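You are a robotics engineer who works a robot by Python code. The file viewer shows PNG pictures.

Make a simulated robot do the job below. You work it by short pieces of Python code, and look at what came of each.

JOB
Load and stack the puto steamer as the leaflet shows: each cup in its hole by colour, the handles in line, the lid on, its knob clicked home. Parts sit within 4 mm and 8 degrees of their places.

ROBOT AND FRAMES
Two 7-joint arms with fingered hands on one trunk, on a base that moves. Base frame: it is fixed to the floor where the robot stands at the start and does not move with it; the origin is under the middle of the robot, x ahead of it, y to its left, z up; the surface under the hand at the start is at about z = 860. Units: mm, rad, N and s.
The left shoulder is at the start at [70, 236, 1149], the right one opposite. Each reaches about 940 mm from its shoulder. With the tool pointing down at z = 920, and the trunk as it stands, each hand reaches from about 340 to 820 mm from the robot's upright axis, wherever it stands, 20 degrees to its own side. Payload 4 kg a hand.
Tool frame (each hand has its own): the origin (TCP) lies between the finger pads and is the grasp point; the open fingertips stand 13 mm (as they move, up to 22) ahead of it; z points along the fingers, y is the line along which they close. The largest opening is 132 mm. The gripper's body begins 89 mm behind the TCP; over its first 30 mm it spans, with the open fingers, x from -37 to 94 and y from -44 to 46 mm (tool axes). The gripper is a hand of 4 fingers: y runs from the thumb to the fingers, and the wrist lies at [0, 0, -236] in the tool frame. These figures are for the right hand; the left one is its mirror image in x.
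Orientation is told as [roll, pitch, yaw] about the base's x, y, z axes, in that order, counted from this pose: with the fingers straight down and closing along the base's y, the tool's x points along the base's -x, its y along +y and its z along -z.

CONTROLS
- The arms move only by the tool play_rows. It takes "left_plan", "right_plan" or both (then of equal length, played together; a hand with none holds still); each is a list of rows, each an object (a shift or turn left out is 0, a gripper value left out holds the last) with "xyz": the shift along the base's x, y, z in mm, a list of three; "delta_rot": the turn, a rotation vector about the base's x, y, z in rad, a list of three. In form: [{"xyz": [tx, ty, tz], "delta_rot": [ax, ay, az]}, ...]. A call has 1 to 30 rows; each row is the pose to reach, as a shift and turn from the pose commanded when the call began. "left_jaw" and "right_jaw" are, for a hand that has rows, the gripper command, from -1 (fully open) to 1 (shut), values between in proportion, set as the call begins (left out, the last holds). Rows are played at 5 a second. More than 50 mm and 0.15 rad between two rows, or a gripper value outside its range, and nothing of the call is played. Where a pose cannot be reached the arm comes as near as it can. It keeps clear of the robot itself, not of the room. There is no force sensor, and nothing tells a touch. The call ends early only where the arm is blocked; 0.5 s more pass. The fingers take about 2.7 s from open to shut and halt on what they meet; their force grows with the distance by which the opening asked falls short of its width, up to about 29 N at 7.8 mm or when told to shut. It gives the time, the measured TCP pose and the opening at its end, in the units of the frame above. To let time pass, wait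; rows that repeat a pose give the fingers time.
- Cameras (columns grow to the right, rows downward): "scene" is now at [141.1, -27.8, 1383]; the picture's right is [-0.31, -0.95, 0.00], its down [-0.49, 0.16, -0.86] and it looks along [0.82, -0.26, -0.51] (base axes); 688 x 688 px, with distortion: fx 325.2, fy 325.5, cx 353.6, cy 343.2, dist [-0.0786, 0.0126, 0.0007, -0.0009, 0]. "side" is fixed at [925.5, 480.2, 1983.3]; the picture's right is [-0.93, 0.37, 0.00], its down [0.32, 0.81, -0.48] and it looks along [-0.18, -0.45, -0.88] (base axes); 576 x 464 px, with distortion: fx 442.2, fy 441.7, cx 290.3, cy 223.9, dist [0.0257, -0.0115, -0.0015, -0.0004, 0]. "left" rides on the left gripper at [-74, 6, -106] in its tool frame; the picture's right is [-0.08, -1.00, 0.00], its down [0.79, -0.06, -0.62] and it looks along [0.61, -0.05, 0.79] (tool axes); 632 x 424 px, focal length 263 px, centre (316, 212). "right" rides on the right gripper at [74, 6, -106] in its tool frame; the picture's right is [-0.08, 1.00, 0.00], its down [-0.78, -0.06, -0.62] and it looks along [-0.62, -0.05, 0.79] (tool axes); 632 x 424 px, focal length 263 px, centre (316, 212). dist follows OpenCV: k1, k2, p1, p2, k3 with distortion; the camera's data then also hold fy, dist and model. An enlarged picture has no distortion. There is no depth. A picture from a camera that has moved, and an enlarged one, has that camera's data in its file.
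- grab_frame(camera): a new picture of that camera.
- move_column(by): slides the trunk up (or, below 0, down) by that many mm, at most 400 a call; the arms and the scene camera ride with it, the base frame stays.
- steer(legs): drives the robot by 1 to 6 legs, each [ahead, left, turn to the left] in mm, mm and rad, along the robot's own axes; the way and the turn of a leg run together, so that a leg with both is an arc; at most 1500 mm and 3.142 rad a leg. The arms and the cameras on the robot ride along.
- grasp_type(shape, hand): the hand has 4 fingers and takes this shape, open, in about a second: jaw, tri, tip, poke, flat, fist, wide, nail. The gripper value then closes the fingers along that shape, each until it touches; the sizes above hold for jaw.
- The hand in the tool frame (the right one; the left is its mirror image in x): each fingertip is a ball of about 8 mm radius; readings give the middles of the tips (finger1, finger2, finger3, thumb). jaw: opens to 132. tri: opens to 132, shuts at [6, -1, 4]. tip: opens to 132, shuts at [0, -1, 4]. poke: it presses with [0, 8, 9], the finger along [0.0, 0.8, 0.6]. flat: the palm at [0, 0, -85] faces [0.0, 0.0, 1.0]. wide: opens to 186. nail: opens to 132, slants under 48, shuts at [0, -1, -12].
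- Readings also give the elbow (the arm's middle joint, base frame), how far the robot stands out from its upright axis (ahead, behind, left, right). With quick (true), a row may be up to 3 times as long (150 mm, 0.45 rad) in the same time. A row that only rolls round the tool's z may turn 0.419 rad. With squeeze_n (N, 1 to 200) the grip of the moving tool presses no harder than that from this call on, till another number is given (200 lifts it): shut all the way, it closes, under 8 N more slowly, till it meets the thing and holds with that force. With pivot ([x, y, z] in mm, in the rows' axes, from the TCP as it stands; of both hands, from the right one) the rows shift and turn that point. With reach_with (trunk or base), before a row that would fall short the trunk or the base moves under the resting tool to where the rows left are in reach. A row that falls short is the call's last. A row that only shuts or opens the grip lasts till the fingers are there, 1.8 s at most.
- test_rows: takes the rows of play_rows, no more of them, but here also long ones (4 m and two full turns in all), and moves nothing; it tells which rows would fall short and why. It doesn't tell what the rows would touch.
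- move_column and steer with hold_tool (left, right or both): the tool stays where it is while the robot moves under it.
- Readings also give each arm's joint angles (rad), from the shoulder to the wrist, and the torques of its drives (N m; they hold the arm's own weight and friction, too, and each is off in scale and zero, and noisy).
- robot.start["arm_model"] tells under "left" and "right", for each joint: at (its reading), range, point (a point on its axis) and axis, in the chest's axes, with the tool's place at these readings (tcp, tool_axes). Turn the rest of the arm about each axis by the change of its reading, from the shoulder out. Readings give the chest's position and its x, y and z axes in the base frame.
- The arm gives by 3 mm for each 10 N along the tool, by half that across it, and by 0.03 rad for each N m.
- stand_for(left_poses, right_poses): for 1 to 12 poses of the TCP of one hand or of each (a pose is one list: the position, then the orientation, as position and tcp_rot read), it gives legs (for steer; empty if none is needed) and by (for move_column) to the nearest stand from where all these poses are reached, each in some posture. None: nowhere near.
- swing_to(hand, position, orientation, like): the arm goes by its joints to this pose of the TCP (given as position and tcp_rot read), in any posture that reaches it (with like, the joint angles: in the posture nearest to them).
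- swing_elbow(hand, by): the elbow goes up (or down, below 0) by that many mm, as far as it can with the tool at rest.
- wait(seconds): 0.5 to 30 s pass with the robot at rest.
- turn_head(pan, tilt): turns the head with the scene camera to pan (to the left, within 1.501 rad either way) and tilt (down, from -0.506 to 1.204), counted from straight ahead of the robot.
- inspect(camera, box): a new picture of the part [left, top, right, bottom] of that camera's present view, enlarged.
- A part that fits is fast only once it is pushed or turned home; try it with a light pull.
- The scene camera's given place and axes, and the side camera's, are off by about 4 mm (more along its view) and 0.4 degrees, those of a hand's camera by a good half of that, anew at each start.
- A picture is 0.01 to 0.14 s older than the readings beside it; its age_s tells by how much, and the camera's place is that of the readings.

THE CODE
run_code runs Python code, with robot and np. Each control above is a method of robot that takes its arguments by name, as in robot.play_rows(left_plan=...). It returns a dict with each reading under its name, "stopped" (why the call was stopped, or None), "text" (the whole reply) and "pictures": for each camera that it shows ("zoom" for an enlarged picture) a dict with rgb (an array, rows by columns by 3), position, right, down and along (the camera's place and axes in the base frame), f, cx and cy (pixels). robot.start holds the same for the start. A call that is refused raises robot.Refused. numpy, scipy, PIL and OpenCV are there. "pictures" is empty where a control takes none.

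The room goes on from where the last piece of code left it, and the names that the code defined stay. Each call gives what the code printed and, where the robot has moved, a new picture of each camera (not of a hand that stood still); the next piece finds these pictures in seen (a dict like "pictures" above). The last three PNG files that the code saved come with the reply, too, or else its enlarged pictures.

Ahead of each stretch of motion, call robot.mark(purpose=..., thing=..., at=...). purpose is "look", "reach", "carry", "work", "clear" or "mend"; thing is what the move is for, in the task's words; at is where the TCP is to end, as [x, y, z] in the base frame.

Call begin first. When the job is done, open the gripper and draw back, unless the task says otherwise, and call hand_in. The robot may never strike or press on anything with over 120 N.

Request:
begin()

```text
The code runs in /workdir/runs/start0.
clock: 0.0
left_position: [459.7, 155.2, 1188.5]
left_tcp_rot: [-0.001, 0.002, 0.0]
left_opening: 132.0
left_shape: jaw
left_fingertips: [[-23.1, 74.1, 4.8], [1.4, 73.9, 5.4], [22.6, 74.0, 5.5], [0.6, -76.4, 4.7]]
left_joint angles: [2.759, 0.346, -2.208, 1.667, -1.461, 1.056, -2.142]
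left_joint torques: [19.13, -0.72, 4.96, -8.34, -0.02, -0.08, -0.14]
left_elbow: [212.5, 329.1, 1451.9]
right_position: [530.8, -178.5, 1211.8]
right_tcp_rot: [-0.001, 0.004, 0.001]
right_opening: 131.7
right_shape: jaw
right_fingertips: [[23.5, 73.5, 4.9], [0.9, 74.3, 5.5], [-23.8, 74.2, 4.1], [0.5, -75.1, 4.3]]
right_joint angles: [2.717, 0.115, -2.532, 1.309, -1.463, 1.241, 0.649]
right_joint torques: [15.42, 1.71, 1.83, -6.76, 0.09, -0.07, 0.03]
right_elbow: [238.3, -256.0, 1456.1]
trunk travel left (down, up): [-628.0, 312.0]
robot x, y, heading: [-0.1, 2.7, 0.002]
stands out: [585.0, 288.0, 409.0, 335.0]
chest position: [4.2, 1.5, 1148.3]
chest axes: [[1.0, 0.0, -0.0031], [0.0, 1.0, -0.0002], [0.0031, 0.0002, 1.0]]
head pan, tilt: [-0.312, 0.536]
at 0 s; pictures: scene, right, left, side
```

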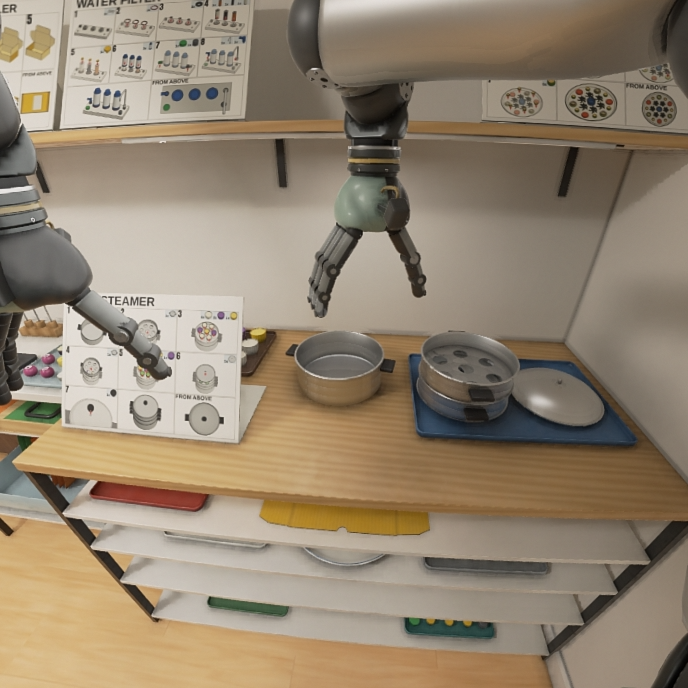

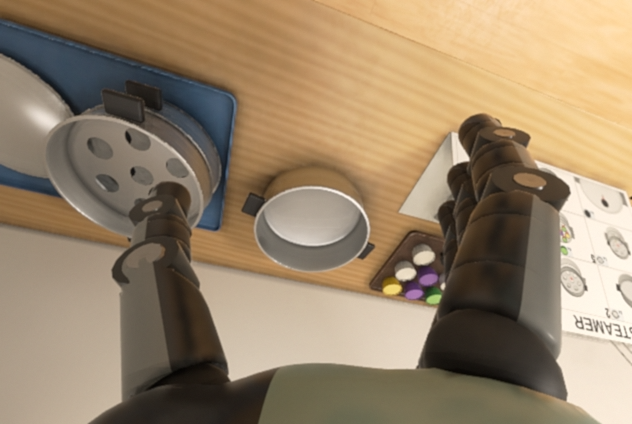

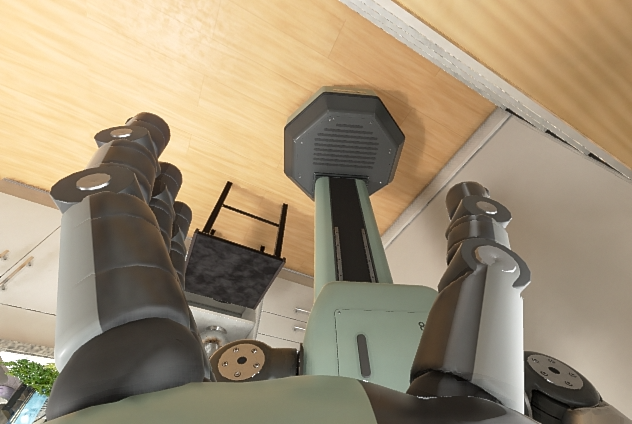

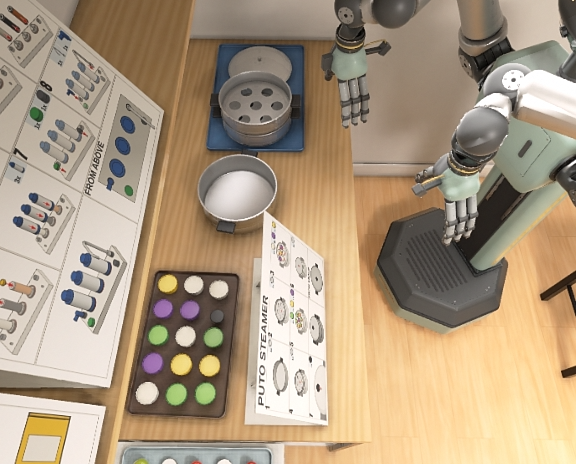

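```python
from PIL import Image
import cv2, json
print(robot.start.keys())
print({k:v for k,v in robot.start['pictures']['scene'].items() if k!='rgb'})
print({k:v for k,v in robot.start['pictures']['side'].items() if k!='rgb'})
print(robot.start['arm_model'])
r=robot.inspect(camera='scene',box=[55,285,255,450])
print(r['text'])
z=r['pictures']['zoom']; print(z['rgb'].shape,{k:v for k,v in z.items() if k!='rgb'})
r=robot.inspect(camera='side',box=[120,250,340,440])
r=robot.inspect(camera='side',box=[185,35,320,240])
```

```text
dict_keys(['stopped', 'text', 'clock', 'left_position', 'left_tcp_rot', 'left_opening', 'left_shape', 'left_fingertips', 'left_joint angles', 'left_joint torques', 'left_elbow', 'right_position', 'right_tcp_rot', 'right_opening', 'right_shape', 'right_fingertips', 'right_joint angles', 'right_joint torques', 'right_elbow', 'trunk travel left (down, up)', 'robot x, y, heading', 'stands out', 'chest position', 'chest axes', 'head pan, tilt', 'pictures', 'arm_model'])
{'position': array([ 141.1,  -27.8, 1383. ]), 'right': array([-0.3072, -0.9516,  0.0011]), 'down': array([-0.4887,  0.1568, -0.8582]), 'along': array([ 0.8166, -0.2642, -0.5132]), 'f': 325.2, 'cx': 353.6, 'cy': 343.2, 'fy': 325.5, 'dist': array([-0.0786,  0.0126,  0.0007, -0.0009,  0.    ]), 'model': 'radial', 'age_s': 0.028}
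{'position': array([ 925.5,  480.2, 1983.3]), 'right': array([-0.9304,  0.3667,  0.    ]), 'down': array([ 0.3211,  0.8147, -0.4829]), 'along': array([-0.177 , -0.4492, -0.8757]), 'f': 442.2, 'cx': 290.3, 'cy': 223.9, 'fy': 441.7, 'dist': array([ 0.0257, -0.0115, -0.0015, -0.0004,  0.    ]), 'model': 'radial', 'age_s': 0.038}
{'left': {'at': [2.75884, 0.34592, -2.20802, 1.66627, -1.46119, 1.05662, -2.141], 'range': [[-1.15192, 2.96706], [-0.40143, 2.56563], [-2.56563, 2.56563], [0.03491, 2.51327], [-1.46608, 1.46608], [-2.00713, 2.00713], [-3.00197, 3.00197]], 'point': [[66.5, 162.1, 0.5], [66.5, 235.3, 0.5], [102.8, 270.6, 91.6], [208.1, 329.3, 305.1], [393.9, 117.7, 318.2], [451.6, 154.6, 279.9], [451.9, 154.7, 224.9]], 'axis': [[0.0, -1.0, -0.0002], [-0.9288, -0.0001, 0.3707], [-0.3487, -0.3389, -0.8738], [0.6718, 0.5598, -0.4852], [-0.4094, -0.2653, -0.8729], [-0.5402, 0.8415, -0.0024], [-0.0051, -0.0004, 1.0]], 'slides': [False, False, False, False, False, False, False], 'tcp': [452.8, 154.7, 43.6], 'tool_axes': [[-1.0, -0.0006, -0.0051], [-0.0006, 1.0, 0.0004], [0.0051, 0.0004, -1.0]]}, 'right': {'at': [2.71765, 0.11467, -2.53212, 1.30882, -1.46241, 1.24075, 0.64961], 'range': [[-1.15192, 2.96706], [-0.40143, 2.56563], [-2.56563, 2.56563], [0.03491, 2.51327], [-1.46608, 1.46608], [-2.00713, 2.00713], [-3.00197, 3.00197]], 'point': [[66.5, -162.5, 0.5], [66.5, -235.7, 0.4], [108.7, -247.6, 94.9], [231.8, -257.7, 306.8], [477.0, -120.2, 327.8], [522.0, -179.3, 302.6], [522.3, -179.3, 247.6]], 'axis': [[0.0, -1.0, -0.0002], [0.9127, 0.0001, -0.4085], [0.4058, -0.1146, 0.9067], [-0.4841, 0.8145, 0.3197], [0.1913, -0.258, 0.947], [0.7965, 0.6047, 0.0039], [0.0049, -0.0001, -1.0]], 'slides': [False, False, False, False, False, False, False], 'tcp': [523.2, -179.4, 66.3],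 'tool_axes': [[-1.0, 0.0003, -0.0049], [0.0003, 1.0, -0.0001], [0.0049, -0.0001, -1.0]]}}
3.11 times; it has an f, cx and cy of its own
(688, 688, 3) {'position': array([ 141.1,  -27.8, 1383. ]), 'right': array([-0.3072, -0.9516,  0.0011]), 'down': array([-0.4887,  0.1568, -0.8582]), 'along': array([ 0.8166, -0.2642, -0.5132]), 'f': 1012.6, 'cx': 997.1, 'cy': 263.1, 'age_s': 0.028}
at 0 s; pictures: 002_zoom.png, 003_zoom.png, 004_zoom.png
```

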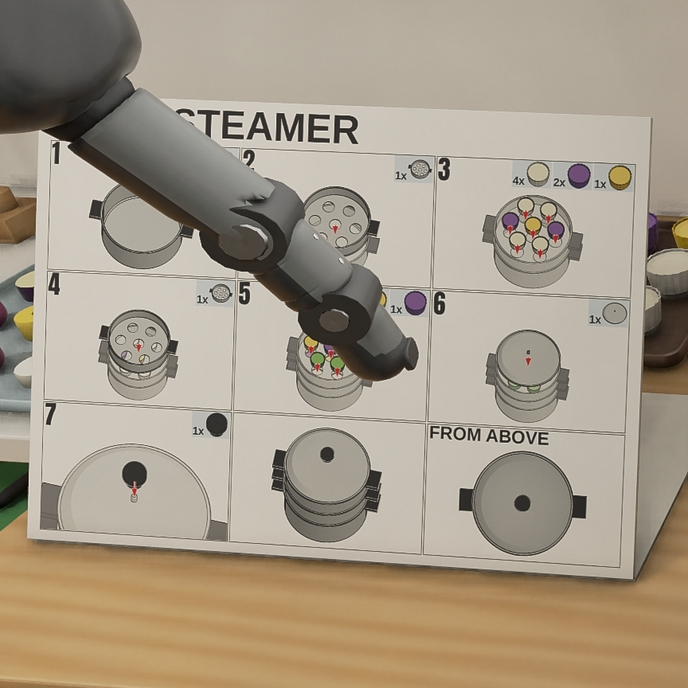

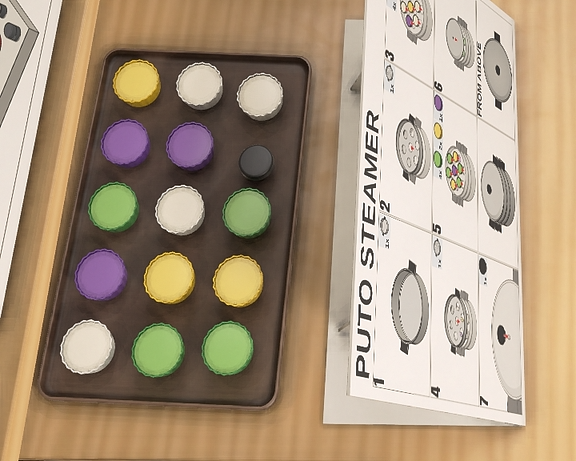

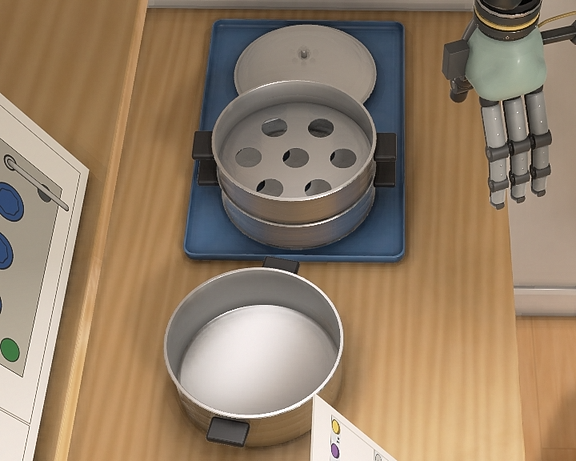

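```python
r=robot.inspect(camera='scene',box=[170,305,245,365])
r=robot.inspect(camera='side',box=[265,275,335,345])
r=robot.inspect(camera='right',box=[520,160,632,340])
```

```text
at 0 s; pictures: 005_zoom.png, 006_zoom.png, 007_zoom.png
```

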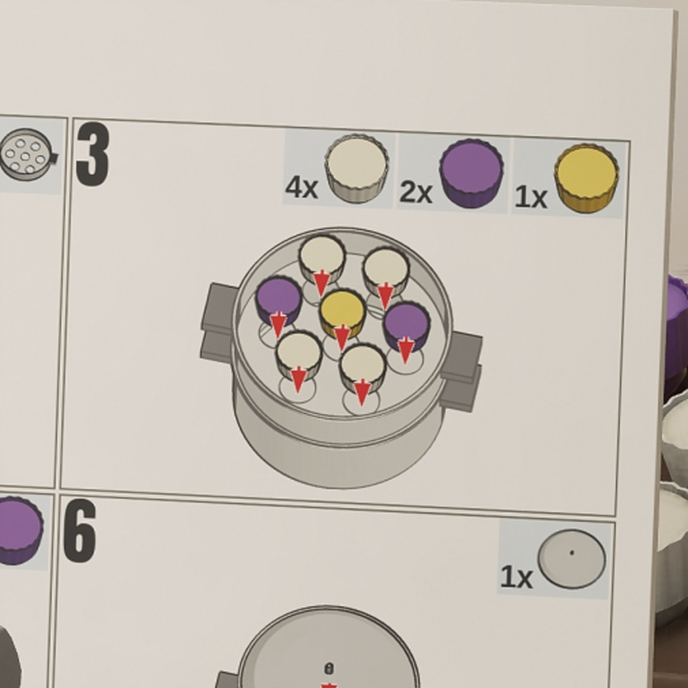

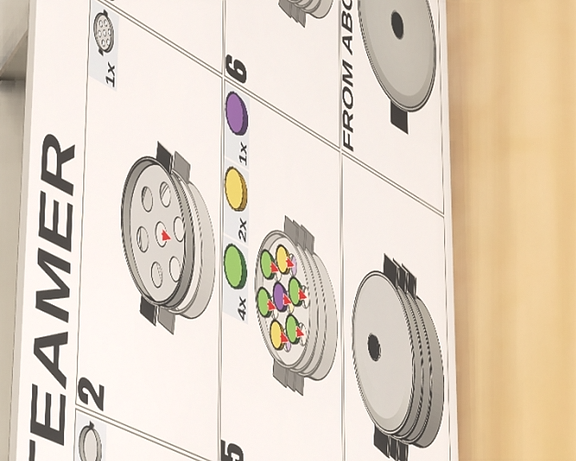

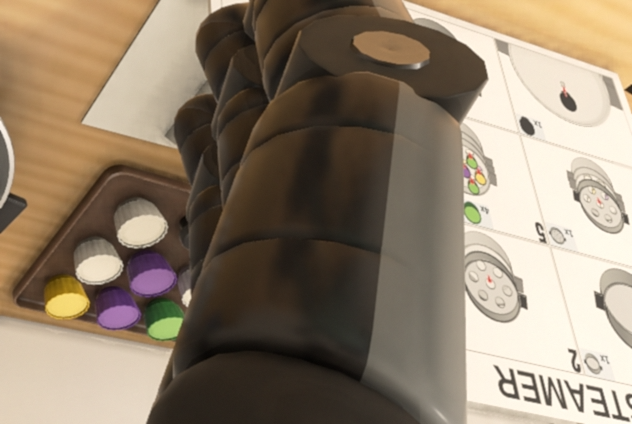

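```python
def save(img,name): Image.fromarray(np.asarray(img).astype(np.uint8)).save(name)
def camR(c): return np.array([c['right'],c['down'],c['along']],float)
def ray(c,u,v):
    if 'dist' in c and c.get('dist') is not None:
        K=np.array([[c['f'],0,c['cx']],[0,c.get('fy',c['f']),c['cy']],[0,0,1]],float)
        p=cv2.undistortPointsIter(np.array([[[u,v]]],float),K,np.array(c['dist'],float),None,None,(3,50,1e-9))[0,0]
        d=np.array([p[0],p[1],1])
    else:
        d=np.array([(u-c['cx'])/c['f'],(v-c['cy'])/c.get('fy',c['f']),1])
    d=camR(c).T@d
    return np.array(c['position'],float),d/np.linalg.norm(d)
def proj(c,P):
    P=np.atleast_2d(np.array(P,float)); q=(P-np.array(c['position']))@camR(c).T
    x=q[:,0]/q[:,2]; y=q[:,1]/q[:,2]
    if c.get('dist') is not None:
        k1,k2,p1,p2,k3=c['dist']; r2=x*x+y*y; s=1+k1*r2+k2*r2**2+k3*r2**3
        x,y=x*s+2*p1*x*y+p2*(r2+2*x*x), y*s+p1*(r2+2*y*y)+2*p2*x*y
    return np.stack([c['f']*x+c['cx'],c.get('fy',c['f'])*y+c['cy']],1)
def onz(c,u,v,z):
    o,d=ray(c,u,v); return o+d*(z-o[2])/d[2]
def tri(*obs):
    A=np.zeros((3,3));b=np.zeros(3);rs=[]
    for c,u,v in obs:
        o,d=ray(c,u,v);M=np.eye(3)-np.outer(d,d);A+=M;b+=M@o;rs.append((o,M))
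    P=np.linalg.solve(A,b)
    return P,[round(float(np.linalg.norm(M@(P-o))),1) for o,M in rs]
def zoom(cam,box,name=None):
    r=robot.inspect(camera=cam,box=[int(round(b)) for b in box]); z=r['pictures']['zoom']
    if name: save(z['rgb'],name)
    return z
np.set_printoptions(precision=1,suppress=True,linewidth=160)
Z={}
Z['sc_pot']=zoom('scene',[280,310,400,430])
Z['sc_tier']=zoom('scene',[405,315,535,445])
Z['sc_lid']=zoom('scene',[500,335,620,455])
```

```text
at 0 s; pictures: 008_zoom.png, 009_zoom.png, 010_zoom.png
```

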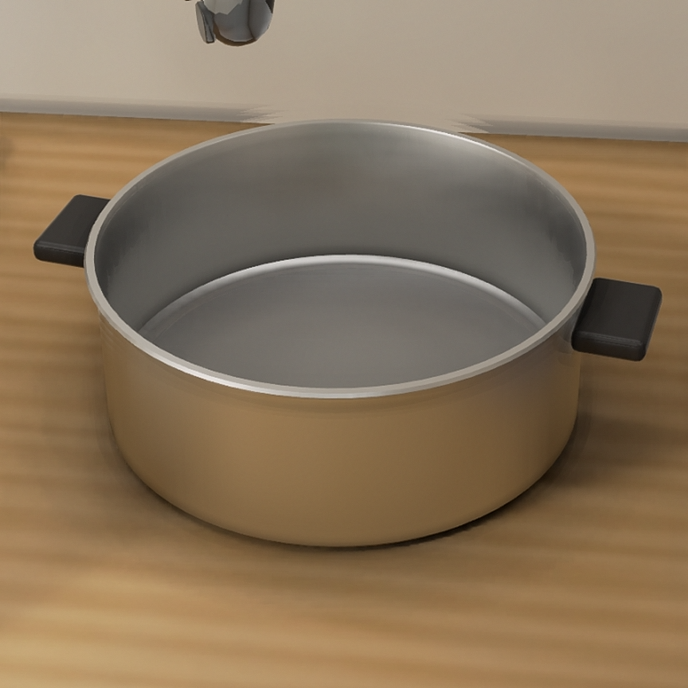

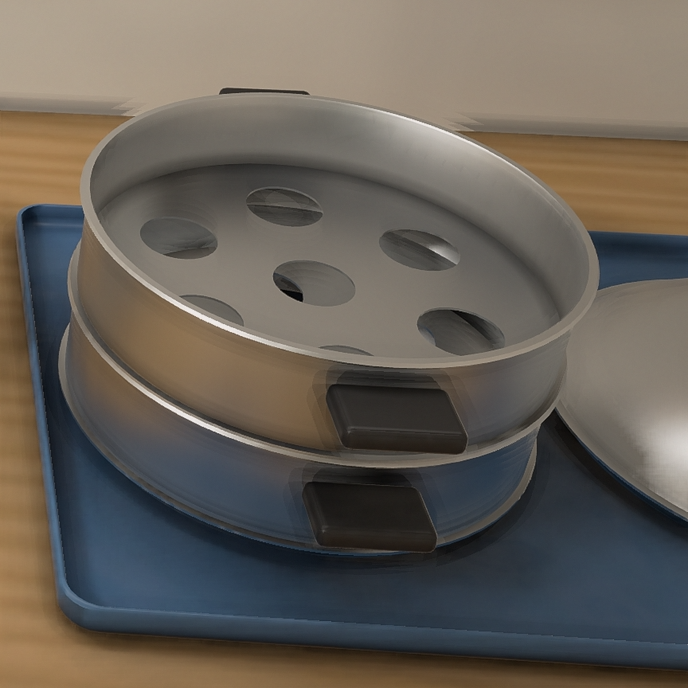

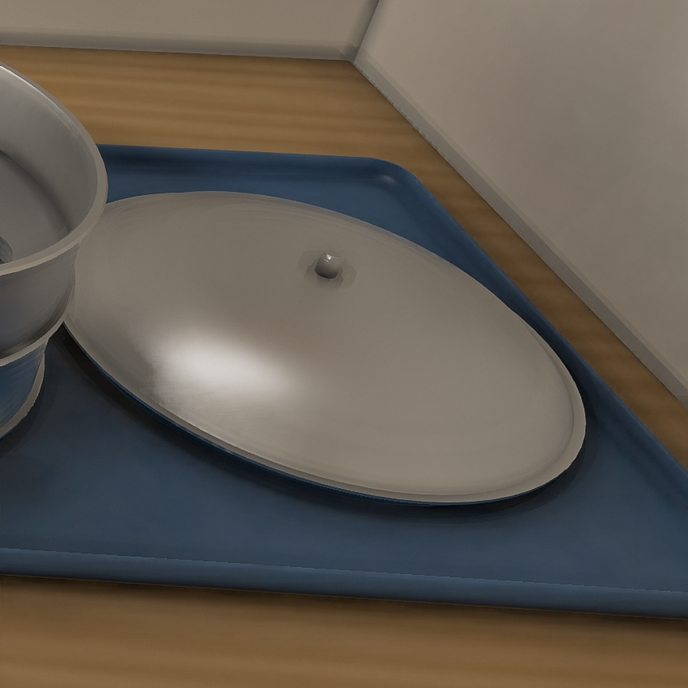

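```python
Z['si_pot']=zoom('side',[180,145,300,242])
Z['si_tier']=zoom('side',[195,42,320,150])
Z['si_tray']=zoom('side',[115,265,250,425])
```

```text
at 0 s; pictures: 011_zoom.png, 012_zoom.png, 013_zoom.png
```

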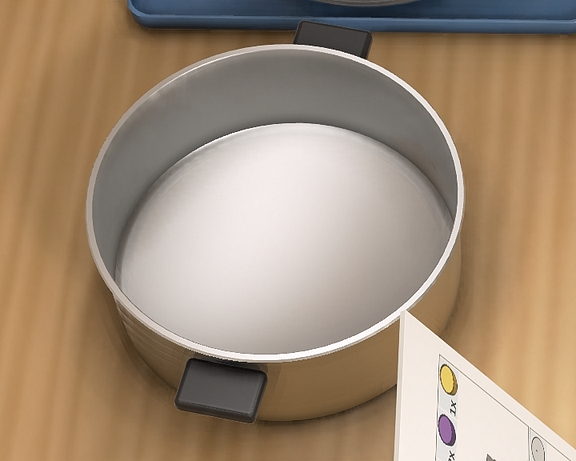

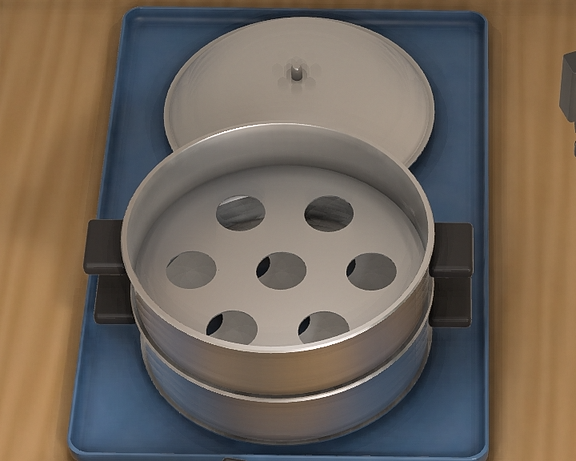

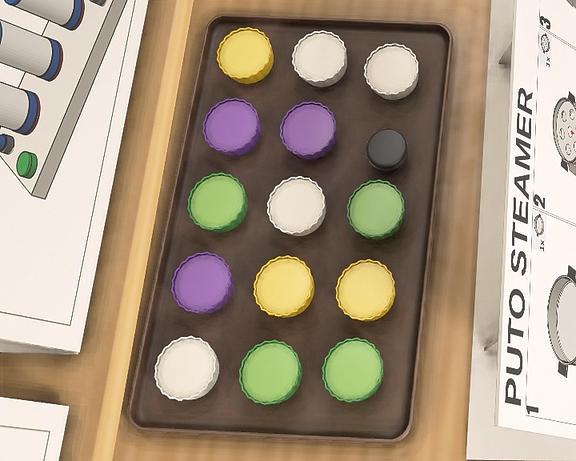

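```python
Z['r_pot']=zoom('right',[230,160,390,280])
Z['r_tier']=zoom('right',[20,70,250,250])
Z['sc_cups']=zoom('scene',[225,315,290,380])
```

```text
at 0 s; pictures: 014_zoom.png, 015_zoom.png, 016_zoom.png
```

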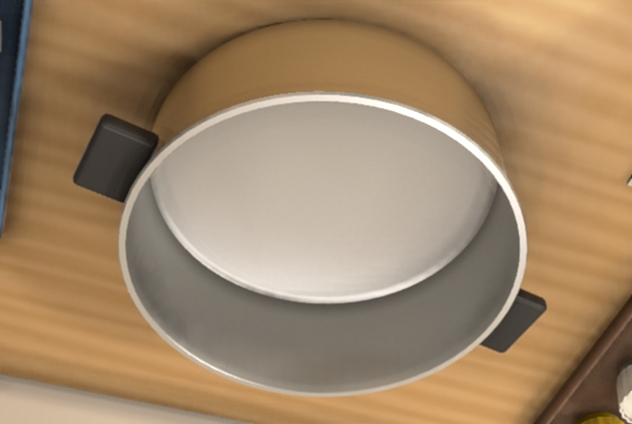

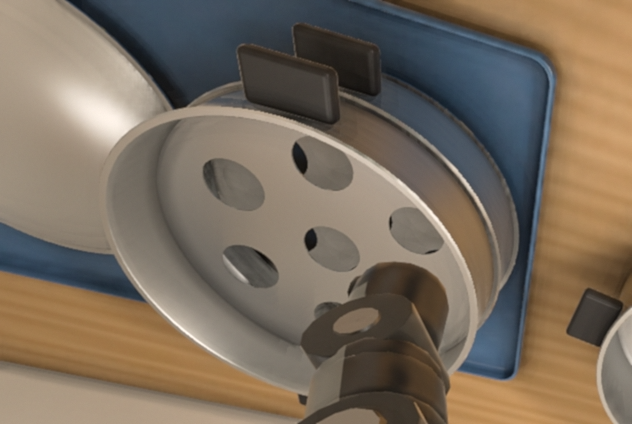

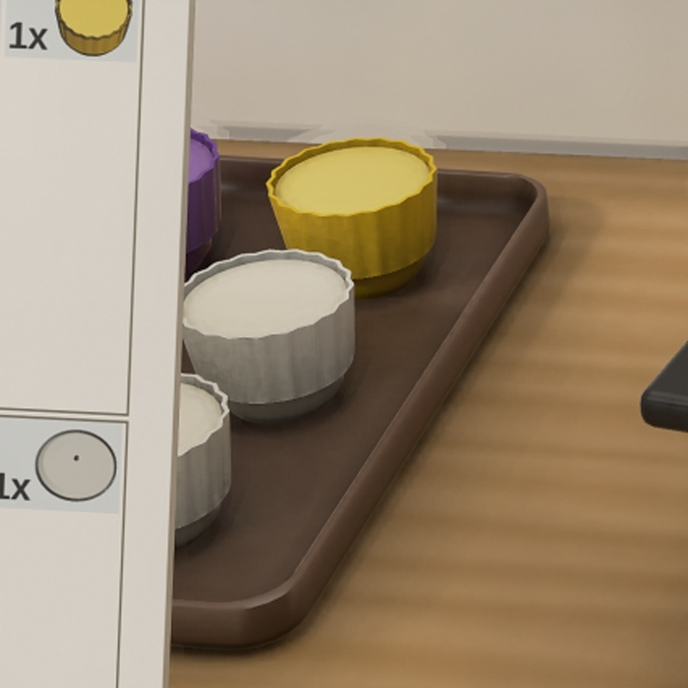

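```python
from scipy.optimize import least_squares
def fitcircle(obs,x0,fixz=None,fixr=None):
    # obs: list of (cam,[(u,v)...])
    def unpack(p):
        p=list(p); cx,cy=p[:2]; i=2
        if fixz is None: z=p[i]; i+=1
        else: z=fixz
        r=p[i] if fixr is None else fixr
        return cx,cy,z,r
    rays=[ray(c,u,v) for c,pts in obs for u,v in pts]
    O=np.array([o for o,d in rays]);D=np.array([d for o,d in rays])
    def res(p):
        cx,cy,z,r=unpack(p)
        P=O+D*((z-O[:,2])/D[:,2])[:,None]
        return np.hypot(P[:,0]-cx,P[:,1]-cy)-r
    p0=list(x0[:2])+([x0[2]] if fixz is None else [])+([x0[3]] if fixr is None else [])
    s=least_squares(res,p0)
    return np.array(unpack(s.x)),float(np.sqrt(np.mean(s.fun**2)))
potS=[(88,262),(110,205),(180,154),(260,127),(340,121),(430,129),(510,156),(570,200),(591,255),(570,312),(500,361),(420,385),(340,391),(250,385),(170,359),(110,314)]
potD=[(90,210),(110,142),(170,79),(280,47),(370,64),(435,117),(461,195),(440,270),(370,333),(270,357),(180,341),(115,289)]
potR=[(123,245),(145,172),(220,117),(320,98),(420,118),(495,172),(523,245),(500,322),(420,380),(335,394),(230,375),(150,317)]
print('pot',fitcircle([(Z['sc_pot'],potS),(Z['si_pot'],potD),(Z['r_pot'],potR)],[700,-180,930,90]))
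for nm,ob in [('sc',[(Z['sc_pot'],potS)]),('si',[(Z['si_pot'],potD)]),('r',[(Z['r_pot'],potR)])]:
    for z in (925,935,945): print(nm,z,fitcircle(ob,[700,-180,930,90],fixz=z))
tS=[(86,195),(110,140),(180,105),(265,95),(360,106),(460,142),(550,200),(595,275),(560,328),(480,357),(400,363),(300,352),(200,316),(120,258)]
tD=[(124,245),(150,178),(210,137),(280,124),(350,140),(410,182),(431,245),(405,300),(345,340),(275,350),(200,338),(145,298)]
print('tier',fitcircle([(Z['sc_tier'],tS),(Z['si_tier'],tD)],[700,-400,960,90]))
print('hole centre',tri((Z['sc_tier'],314,283),(Z['si_tier'],281,270),(Z['r_tier'],332,249)))
print('hole far',tri((Z['sc_tier'],285,207),(Z['si_tier'],191,270)))
print('hole',tri((Z['sc_tier'],419,250),(Z['si_tier'],240,213),(Z['r_tier'],250,266)))
print('hole',tri((Z['sc_tier'],461,332),(Z['si_tier'],329,213),(Z['r_tier'],233,184)))
print('hole',tri((Z['sc_tier'],178,238),(Z['si_tier'],232,329)))
print('hole near',tri((Z['si_tier'],371,271),(Z['r_tier'],323,164)))
print('stud top',tri((Z['sc_lid'],330,258),(Z['si_tier'],296,67)))
print('stud base',tri((Z['sc_lid'],327,271),(Z['si_tier'],296,76)))
print('yellow',tri((Z['sc_cups'],352,178),(Z['si_tray'],245,53)))
print('white',tri((Z['sc_cups'],268,294),(Z['si_tray'],319,55)))
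print('pot handle R outer',tri((Z['sc_pot'],660,289),(Z['si_pot'],299,22),(Z['r_pot'],75,180)),tri((Z['sc_pot'],644,345),(Z['si_pot'],371,33),(Z['r_pot'],104,122)))
print('pot handle L outer',tri((Z['sc_pot'],78,196),(Z['si_pot'],176,404),(Z['r_pot'],503,351)),tri((Z['sc_pot'],34,245),(Z['si_pot'],255,417),(Z['r_pot'],546,307)))
print('tier handle near outer',tri((Z['sc_tier'],346,424),(Z['si_tier'],472,271),(Z['r_tier'],331,68)),tri((Z['sc_tier'],466,432),(Z['si_tier'],471,224),(Z['r_tier'],238,46)))
print('tier handle far outer',tri((Z['sc_tier'],221,89),(Z['si_tier'],85,268)),tri((Z['sc_tier'],308,92),(Z['si_tier'],90,220)))
print('tier2 handle near outer',tri((Z['sc_tier'],318,524),(Z['si_tier'],470,321),(Z['r_tier'],374,45)))
```

```text
pot (array([ 806.6, -210.2,  945.4,  109.8]), 4.455688774334755)
sc 925 (array([ 837.9, -213.8,  925. ,  115.3]), 1.0994448857858123)
sc 935 (array([ 822.7, -209.7,  935. ,  112.8]), 1.0754395389345923)
sc 945 (array([ 807.5, -205.6,  945. ,  110.2]), 1.0514341920833699)
si 925 (array([ 807. , -232.6,  925. ,  112.1]), 0.5705747778988352)
si 935 (array([ 808.2, -225.8,  935. ,  111. ]), 0.5651833503461894)
si 945 (array([ 809.3, -219.1,  945. ,  110. ]), 0.5597919227935338)
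r 925 (array([ 822.3, -209.6,  925. ,  114.8]), 1.147462700390382)
r 935 (array([ 813. , -208.7,  935. ,  111.9]), 1.118227981909117)
r 945 (array([ 803.7, -207.8,  945. ,  109. ]), 1.0889932634278565)
tier (array([ 658.9, -487. ,  972.1,  110.4]), 5.790944686716691)
hole centre (array([ 658.8, -484.1,  936.1]), [5.1, 8.0, 3.5])
hole far (array([ 721.3, -510. ,  937. ]), [6.1, 6.1])
hole (array([ 668.5, -551. ,  934.7]), [5.5, 7.8, 3.0])
hole (array([ 606.4, -525.6,  935.6]), [5.4, 7.8, 3.2])
hole (array([ 711.6, -443. ,  938.5]), [6.6, 6.6])
hole near (array([ 596.9, -462. ,  936.6]), [5.5, 5.5])
stud top (array([ 571.4, -707.1,  914.4]), [7.6, 7.6])
stud base (array([ 571.6, -708.4,  905.6]), [6.7, 6.7])
yellow (array([1065.6,  -20.6,  903.3]), [5.1, 5.1])
white (array([1004.1,    5.8,  903.2]), [5.4, 5.4])
pot handle R outer (array([ 751.7, -339.4,  929.5]), [4.1, 8.2, 5.0]) (array([ 713. , -313.9,  931.9]), [3.8, 7.3, 3.9])
pot handle L outer (array([ 902.2, -107. ,  932. ]), [3.6, 6.9, 5.1]) (array([863.4, -82.2, 933.4]), [4.6, 6.7, 4.5])
tier handle near outer (array([ 537.2, -407.3,  965.6]), [3.5, 7.4, 5.9]) (array([ 521.3, -451.3,  964.2]), [4.0, 6.9, 4.2])
tier handle far outer (array([ 796.6, -514.7,  964.3]), [5.4, 5.4]) (array([ 780. , -557.9,  964.2]), [5.8, 5.8])
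tier2 handle near outer (array([ 537.4, -406.9,  914.3]), [4.7, 7.8, 5.5])
at 0 s; pictures: none, as the robot has not moved
```

```python
S0=robot.start['pictures']; sc0=S0['scene']; si0=S0['side']
print('table front-left corner',tri((sc0,13,462),(si0,371,443)))
print('front edge sc',[onz(sc0,u,v,860) for u,v in [(13,462),(300,493),(680,513)]])
print('front edge si',[onz(si0,u,v,860) for u,v in [(371,443),(355,200),(335,45)]])
print('back edge sc',[onz(sc0,u,v,860) for u,v in [(280,331),(563,344)]], 'right edge',onz(sc0,640,435,860))
print('leaflet top right',tri((sc0,243,296),(si0,265,211)),'top left',tri((sc0,65,293),(si0,255,412)))
print('leaflet bottom right',tri((sc0,239,442),(si0,325,258)),'bottom left',tri((sc0,61,427),(si0,327,425)))
print('leaflet back right',tri((sc0,266,386),(si0,254,258)), onz(si0,245,424,860))
# shelf edge: intersect planes
def plane(c,a,b):
    o,d1=ray(c,*a);_,d2=ray(c,*b);n=np.cross(d1,d2);n/=np.linalg.norm(n);return o,n
o,n=plane(sc0,(100,127),(640,133))
for uv in [(190,30),(165,170),(140,300),(121,400)]:
    o2,d=ray(si0,*uv);t=((o-o2)@n)/(d@n);print('shelf',o2+t*d)
z=zoom('scene',[0,60,344,260])
z=zoom('side',[60,0,360,240])
z=zoom('scene',[344,400,688,688])
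```

```text
table front-left corner (array([733.8, 504.7, 864.2]), [5.5, 5.5])
front edge sc [array([735.9, 514. , 860. ]), array([506.3, -45.7, 860. ]), array([ 243. , -667.5,  860. ])]
front edge si [array([736.6, 500.4, 860. ]), array([ 488.7, -101. ,  860. ]), array([ 266.1, -740.6,  860. ])]
back edge sc [array([1124.6,  -86.5,  860. ]), array([ 762. , -941.2,  860. ])] right edge [ 398.5 -784.7  860. ]
leaflet top right (array([ 793.2,   -4.8, 1130.5]), [3.5, 3.5]) top left (array([ 949.4,  380.3, 1130.5]), [5.1, 5.1])
leaflet bottom right (array([650.6,  50.1, 874.6]), [4.1, 4.1]) bottom left (array([811.2, 437.1, 872.5]), [7.9, 7.9])
leaflet back right (array([831.2, -21.5, 868.7]), [6.3, 6.3]) [990.1 358.4 860. ]
shelf [ 838.3 -239.4 1443.3]
shelf [ 956.3   51.7 1446.2]
shelf [1033.4  238.4 1448.2]
shelf [1077.8  347.4 1449.3]
at 0 s; pictures: 017_zoom.png, 018_zoom.png, 019_zoom.png
```

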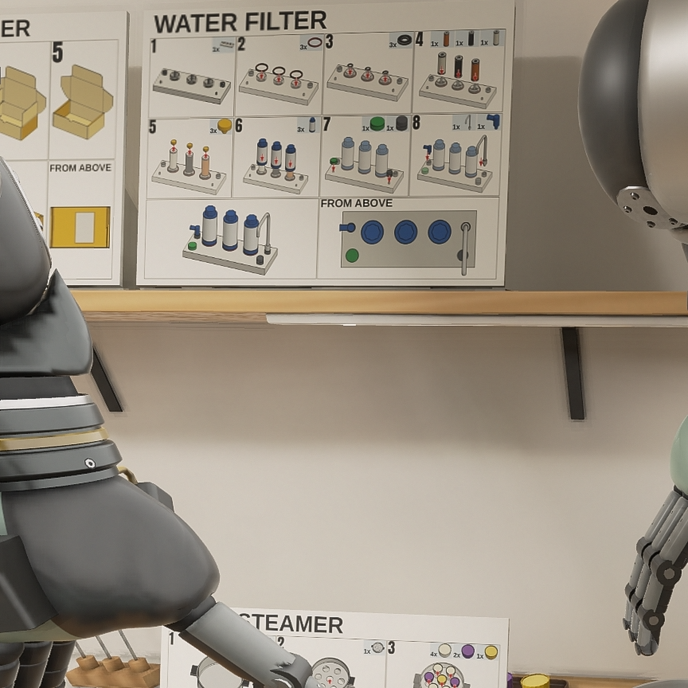

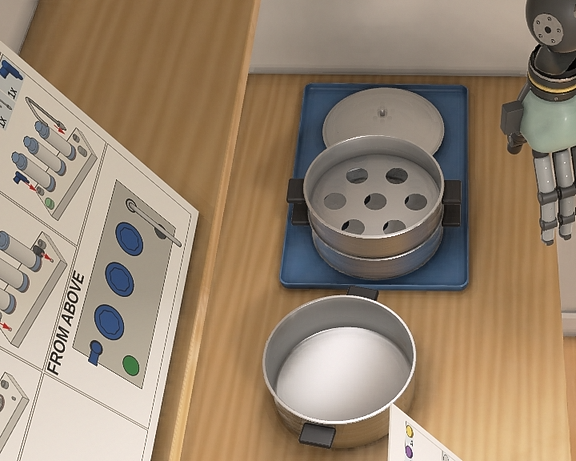

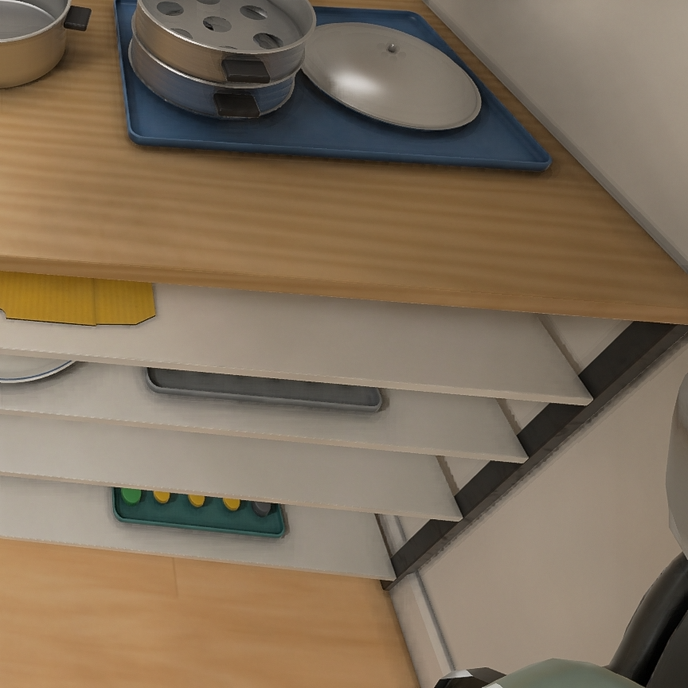

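```python
Z['si_base']=zoom('side',[360,190,540,345])
Z['l_base']=zoom('left',[260,70,440,215])
Z['si_arms']=zoom('side',[310,0,576,255])
```

```text
at 0 s; pictures: 020_zoom.png, 021_zoom.png, 022_zoom.png
```

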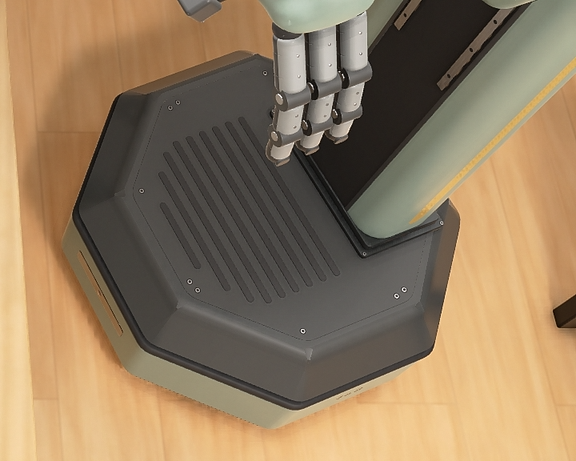

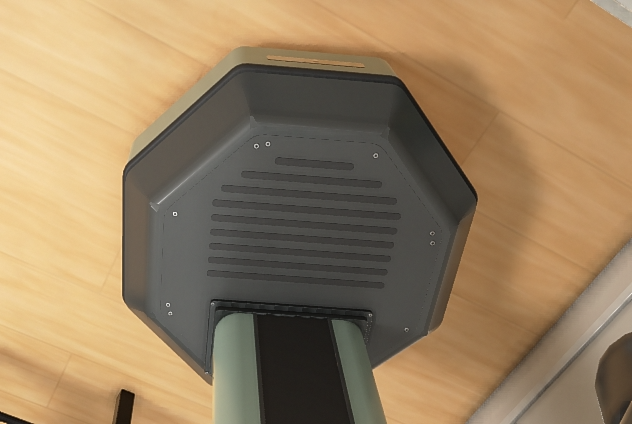

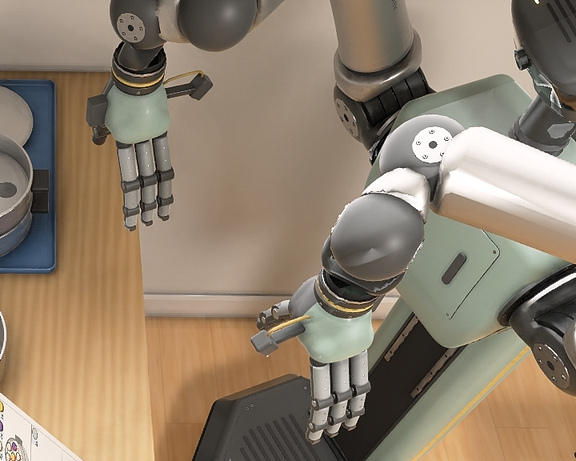

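```python
a,b=Z['si_base'],Z['l_base']
for p,q in [((72,216),(399,77)),((141,349),(239,66)),((296,410),(124,170)),((433,350),(124,300)),((115,96),(477,199))]:
    print(tri((a,*p),(b,*q)))
TH=np.radians(-22.5)
A_=np.array([np.cos(TH),np.sin(TH),0]);B_=np.array([-np.sin(TH),np.cos(TH),0])
def T2B(u,v,z=0): return u*A_+v*B_+np.array([0,0,z])
def B2T(P): P=np.asarray(P,float); return np.stack([P@A_,P@B_,P[...,2]],-1)
print('foot of table',B2T(onz(sc0,548,660,0)),B2T(onz(sc0,153,622,0)))
for uv in [(153,617),(548,654)]:
    print([B2T(onz(sc0,*uv,z)) for z in (0,40,80,120)])
print('side wall',[B2T(onz(si0,u,v,0)) for u,v in [(360,177),(430,178)]])
print('stool',[B2T(onz(si0,u,v,0)) for u,v in [(543,296),(565,375)]])
from scipy.spatial.transform import Rotation as Rot
R0=np.diag([-1.,1,-1])
def rpy2R(rpy): return Rot.from_euler('xyz',rpy).as_matrix()@R0
def R2rpy(R): return Rot.from_matrix(R@R0.T).as_euler('xyz')
AM=robot.start['arm_model']
def fk(hand,q):
    m=AM[hand]; R=np.eye(3);t=np.zeros(3);pts=[];axs=[]
    for i in range(7):
        p=R@np.array(m['point'][i])+t; ax=R@np.array(m['axis'][i]); ax/=np.linalg.norm(ax)
        pts.append(p);axs.append(ax)
        Q=Rot.from_rotvec(ax*(q[i]-m['at'][i])).as_matrix()
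        R=Q@R; t=Q@(t-p)+p
    return R@np.array(m['tcp'])+t, R@np.array(m['tool_axes']).T, np.array(pts), np.array(axs)
for h in ('left','right'):
    p,R,pts,axs=fk(h,np.zeros(7)); print(h,p);print(R);print(pts);print(axs)
print(robot.stand_for.__doc__)
print(robot.test_rows(right_plan=[{'xyz':[0,0,-100]}]))
```

```text
(array([ 273.9, -114.7,  182.7]), [6.5, 6.5])
(array([275.8, 105.9, 191.3]), [8.3, 8.3])
(array([127.4, 260.5, 210. ]), [6.4, 6.4])
(array([-76. , 259. , 234.9]), [1.5, 1.5])
(array([  79. , -307.4,   95.6]), [8.9, 8.9])
foot of table [ 489.3 -584.9    0. ] [485.7 761.9   0. ]
[array([499.9, 770.4,   0. ]), array([489.5, 748.9,  40. ]), array([479.1, 727.5,  80. ]), array([468.7, 706. , 120. ])]
[array([ 505.2, -591. ,    0. ]), array([ 494.7, -573.1,   40. ]), array([ 484.1, -555.2,   80. ]), array([ 473.6, -537.2,  120. ])]
side wall [array([ 316.6, -593.2,    0. ]), array([ -61.6, -592.3,   -0. ])]
stool [array([-496.5,   70.2,    0. ]), array([-497.8,  424.6,   -0. ])]
left [  69.3  235.4 -941.8]
[[-0.  1.  0.]
 [ 1.  0.  0.]
 [ 0.  0. -1.]]
[[  66.5  162.1    0.5]
 [  66.5  235.3    0.5]
 [  66.9  235.3 -103.7]
 [  99.   235.3 -346.8]
 [  68.4  235.4 -627. ]
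 [  68.7  235.4 -705.5]
 [  68.8  235.4 -760.5]]
[[ 0. -1. -0.]
 [ 1. -0.  0.]
 [-0. -0.  1.]
 [ 0. -1. -0.]
 [ 1.  0.  0.]
 [ 0. -1. -0.]
 [-0. -0.  1.]]
right [  69.5 -235.4 -941.8]
[[ 0.  1.  0.]
 [ 1. -0.  0.]
 [ 0.  0. -1.]]
[[  66.5 -162.5    0.5]
 [  66.5 -235.7    0.6]
 [  66.9 -235.6 -103.6]
 [  99.  -235.5 -346.8]
 [  68.6 -235.4 -627. ]
 [  68.9 -235.4 -705.5]
 [  69.  -235.4 -760.5]]
[[ 0. -1. -0.]
 [-1.  0. -0.]
 [ 0.  0. -1.]
 [ 0. -1. -0.]
 [-1. -0. -0.]
 [-0. -1. -0.]
 [ 0.  0. -1.]]
None
{'stopped': None, 'text': 'every row is in reach\nright fingertips at the last pose, as now bent (base frame): [[506.0, -105.0, 1107.0], [529.0, -105.0, 1107.0], [552.0, -105.0, 1107.0], [529.0, -254.0, 1108.0]]', 'every row is in reach': '', 'right fingertips at the last pose, as now bent (base frame)': [[506.0, -105.0, 1107.0], [529.0, -105.0, 1107.0], [552.0, -105.0, 1107.0], [529.0, -254.0, 1108.0]], 'pictures': {}}
at 0 s; pictures: scene, side
```

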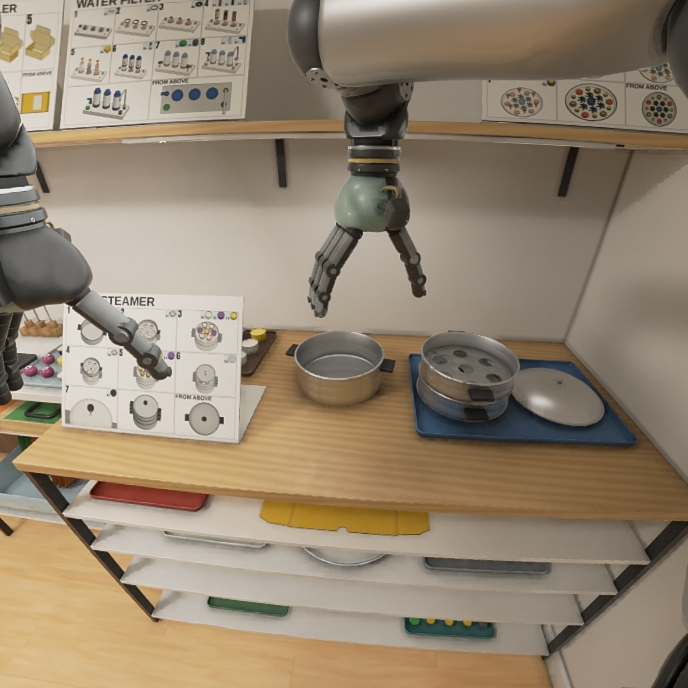

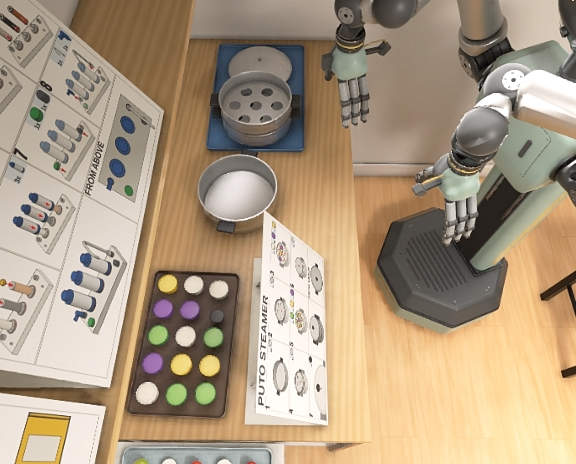

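```python
LIM=np.array(AM['left']['range'])
def ik(hand,p,R,q0,elbow=None,w=0.0,iters=60):
    q=np.array(q0,float); lim=np.array(AM[hand]['range'])
    for it in range(iters):
        t,Rr,pts,axs=fk(hand,q)
        e=np.r_[(p-t)/300,Rot.from_matrix(R@Rr.T).as_rotvec()]
        J=np.array([np.r_[np.cross(axs[i],t-pts[i])/300,axs[i]] for i in range(7)]).T
        if elbow is not None:
            Je=np.array([np.cross(axs[i],pts[3]-pts[i]) if i<3 else np.zeros(3) for i in range(7)]).T/300
            J=np.vstack([J,w*Je]); e2=np.r_[e,w*(elbow-pts[3])/300]
        else: e2=e
        free=np.ones(7,bool)
        for k in range(3):
            Jf=J*free
            dq=np.linalg.solve(Jf.T@Jf+1e-4*np.eye(7),Jf.T@e2)
            bad=((q<=lim[:,0]+1e-6)&(dq<0))|((q>=lim[:,1]-1e-6)&(dq>0))
            if not (bad&free).any(): break
            free&=~bad
        n=np.abs(dq).max()
        if n>0.3: dq*=0.3/n
        q=np.clip(q+dq,lim[:,0],lim[:,1])
        if n<1e-4: break
    t,Rr,pts,axs=fk(hand,q)
    return q,np.linalg.norm(p-t),np.linalg.norm(Rot.from_matrix(R@Rr.T).as_rotvec())
# cups from the side camera (shifted by its offset to the head camera)
cup_px={'Y1':(245,53),'W1':(319,55),'W2':(391,68),'P1':(231,124),'P2':(307,127),'K':(386,146),'G1':(217,200),'W3':(296,204),'G2':(376,207),'P3':(202,282),'Y2':(283,285),'Y3':(365,288),'W4':(186,368),'G3':(270,371),'G4':(353,369)}
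for k,uv in cup_px.items(): print(k,B2T(onz(Z['si_tray'],*uv,903 if k!='K' else 890)))
print('dia',np.linalg.norm(onz(Z['si_tray'],253,285,903)-onz(Z['si_tray'],314,285,903)),'knob',np.linalg.norm(onz(Z['si_tray'],367,146,890)-onz(Z['si_tray'],406,146,890)))
print('hole dia',np.linalg.norm(onz(Z['si_tier'],256,270,936)-onz(Z['si_tier'],306,270,936)))
print('stud dia',np.linalg.norm(onz(Z['si_tier'],291,70,910)-onz(Z['si_tier'],302,70,910)))
c=Z['sc_cups']; P=tri((c,352,178),(Z['si_tray'],245,53))[0]
o,d=ray(c,352,178); dist=(P-o)@c['along']; print('mm/px',dist/c['f'])
def cyl(c,P,r,z): 
    a=np.linspace(0,2*np.pi,73); return proj(c,np.stack([P[0]+r*np.cos(a),P[1]+r*np.sin(a),np.full_like(a,z)],1))
def draw(c,curves,name,scale=1,pts=None):
    im=np.ascontiguousarray(c['rgb']).copy()
    if scale!=1: im=cv2.resize(im,None,fx=scale,fy=scale,interpolation=cv2.INTER_CUBIC)
    cols=[(255,0,0),(0,255,0),(0,128,255),(255,0,255),(0,255,255),(255,255,0)]
    for i,cu in enumerate(curves):
        cv2.polylines(im,[np.round(((np.array(cu)+0.5)*scale-0.5)*16).astype(np.int32)],False,cols[i%6],1,cv2.LINE_AA,4)
    if pts is not None:
        for p in pts: cv2.drawMarker(im,tuple(int(round((x+0.5)*scale-0.5)) for x in p),(255,0,0),cv2.MARKER_CROSS,9,1)
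    save(im,name)
Pw=onz(c,268,294,900)
draw(c,[cyl(c,Pw,25,900),cyl(c,Pw,22.5,875),cyl(c,Pw,18,866)],'o1.png')
```

```text
Y1 [995.9 384.2 903. ]
W1 [929.1 384.9 903. ]
W2 [863.2 396.2 903. ]
P1 [998.2 450.3 903. ]
P2 [931.4 451.8 903. ]
K [863.  463.6 890. ]
G1 [999.7 517.  903. ]
W3 [932.1 519.3 903. ]
G2 [864.  520.7 903. ]
P3 [1001.1  584.9  903. ]
Y2 [934.1 586.1 903. ]
Y3 [866.3 587.4 903. ]
W4 [1002.7  651.8  903. ]
G3 [935.3 652.9 903. ]
G4 [869.3 650.2 903. ]
dia 50.210489999279204 knob 34.23910793676013
hole dia 36.903501960232134
stud dia 8.927957799314365
mm/px 0.29648324675653737
at 0 s; pictures: o1.png
```

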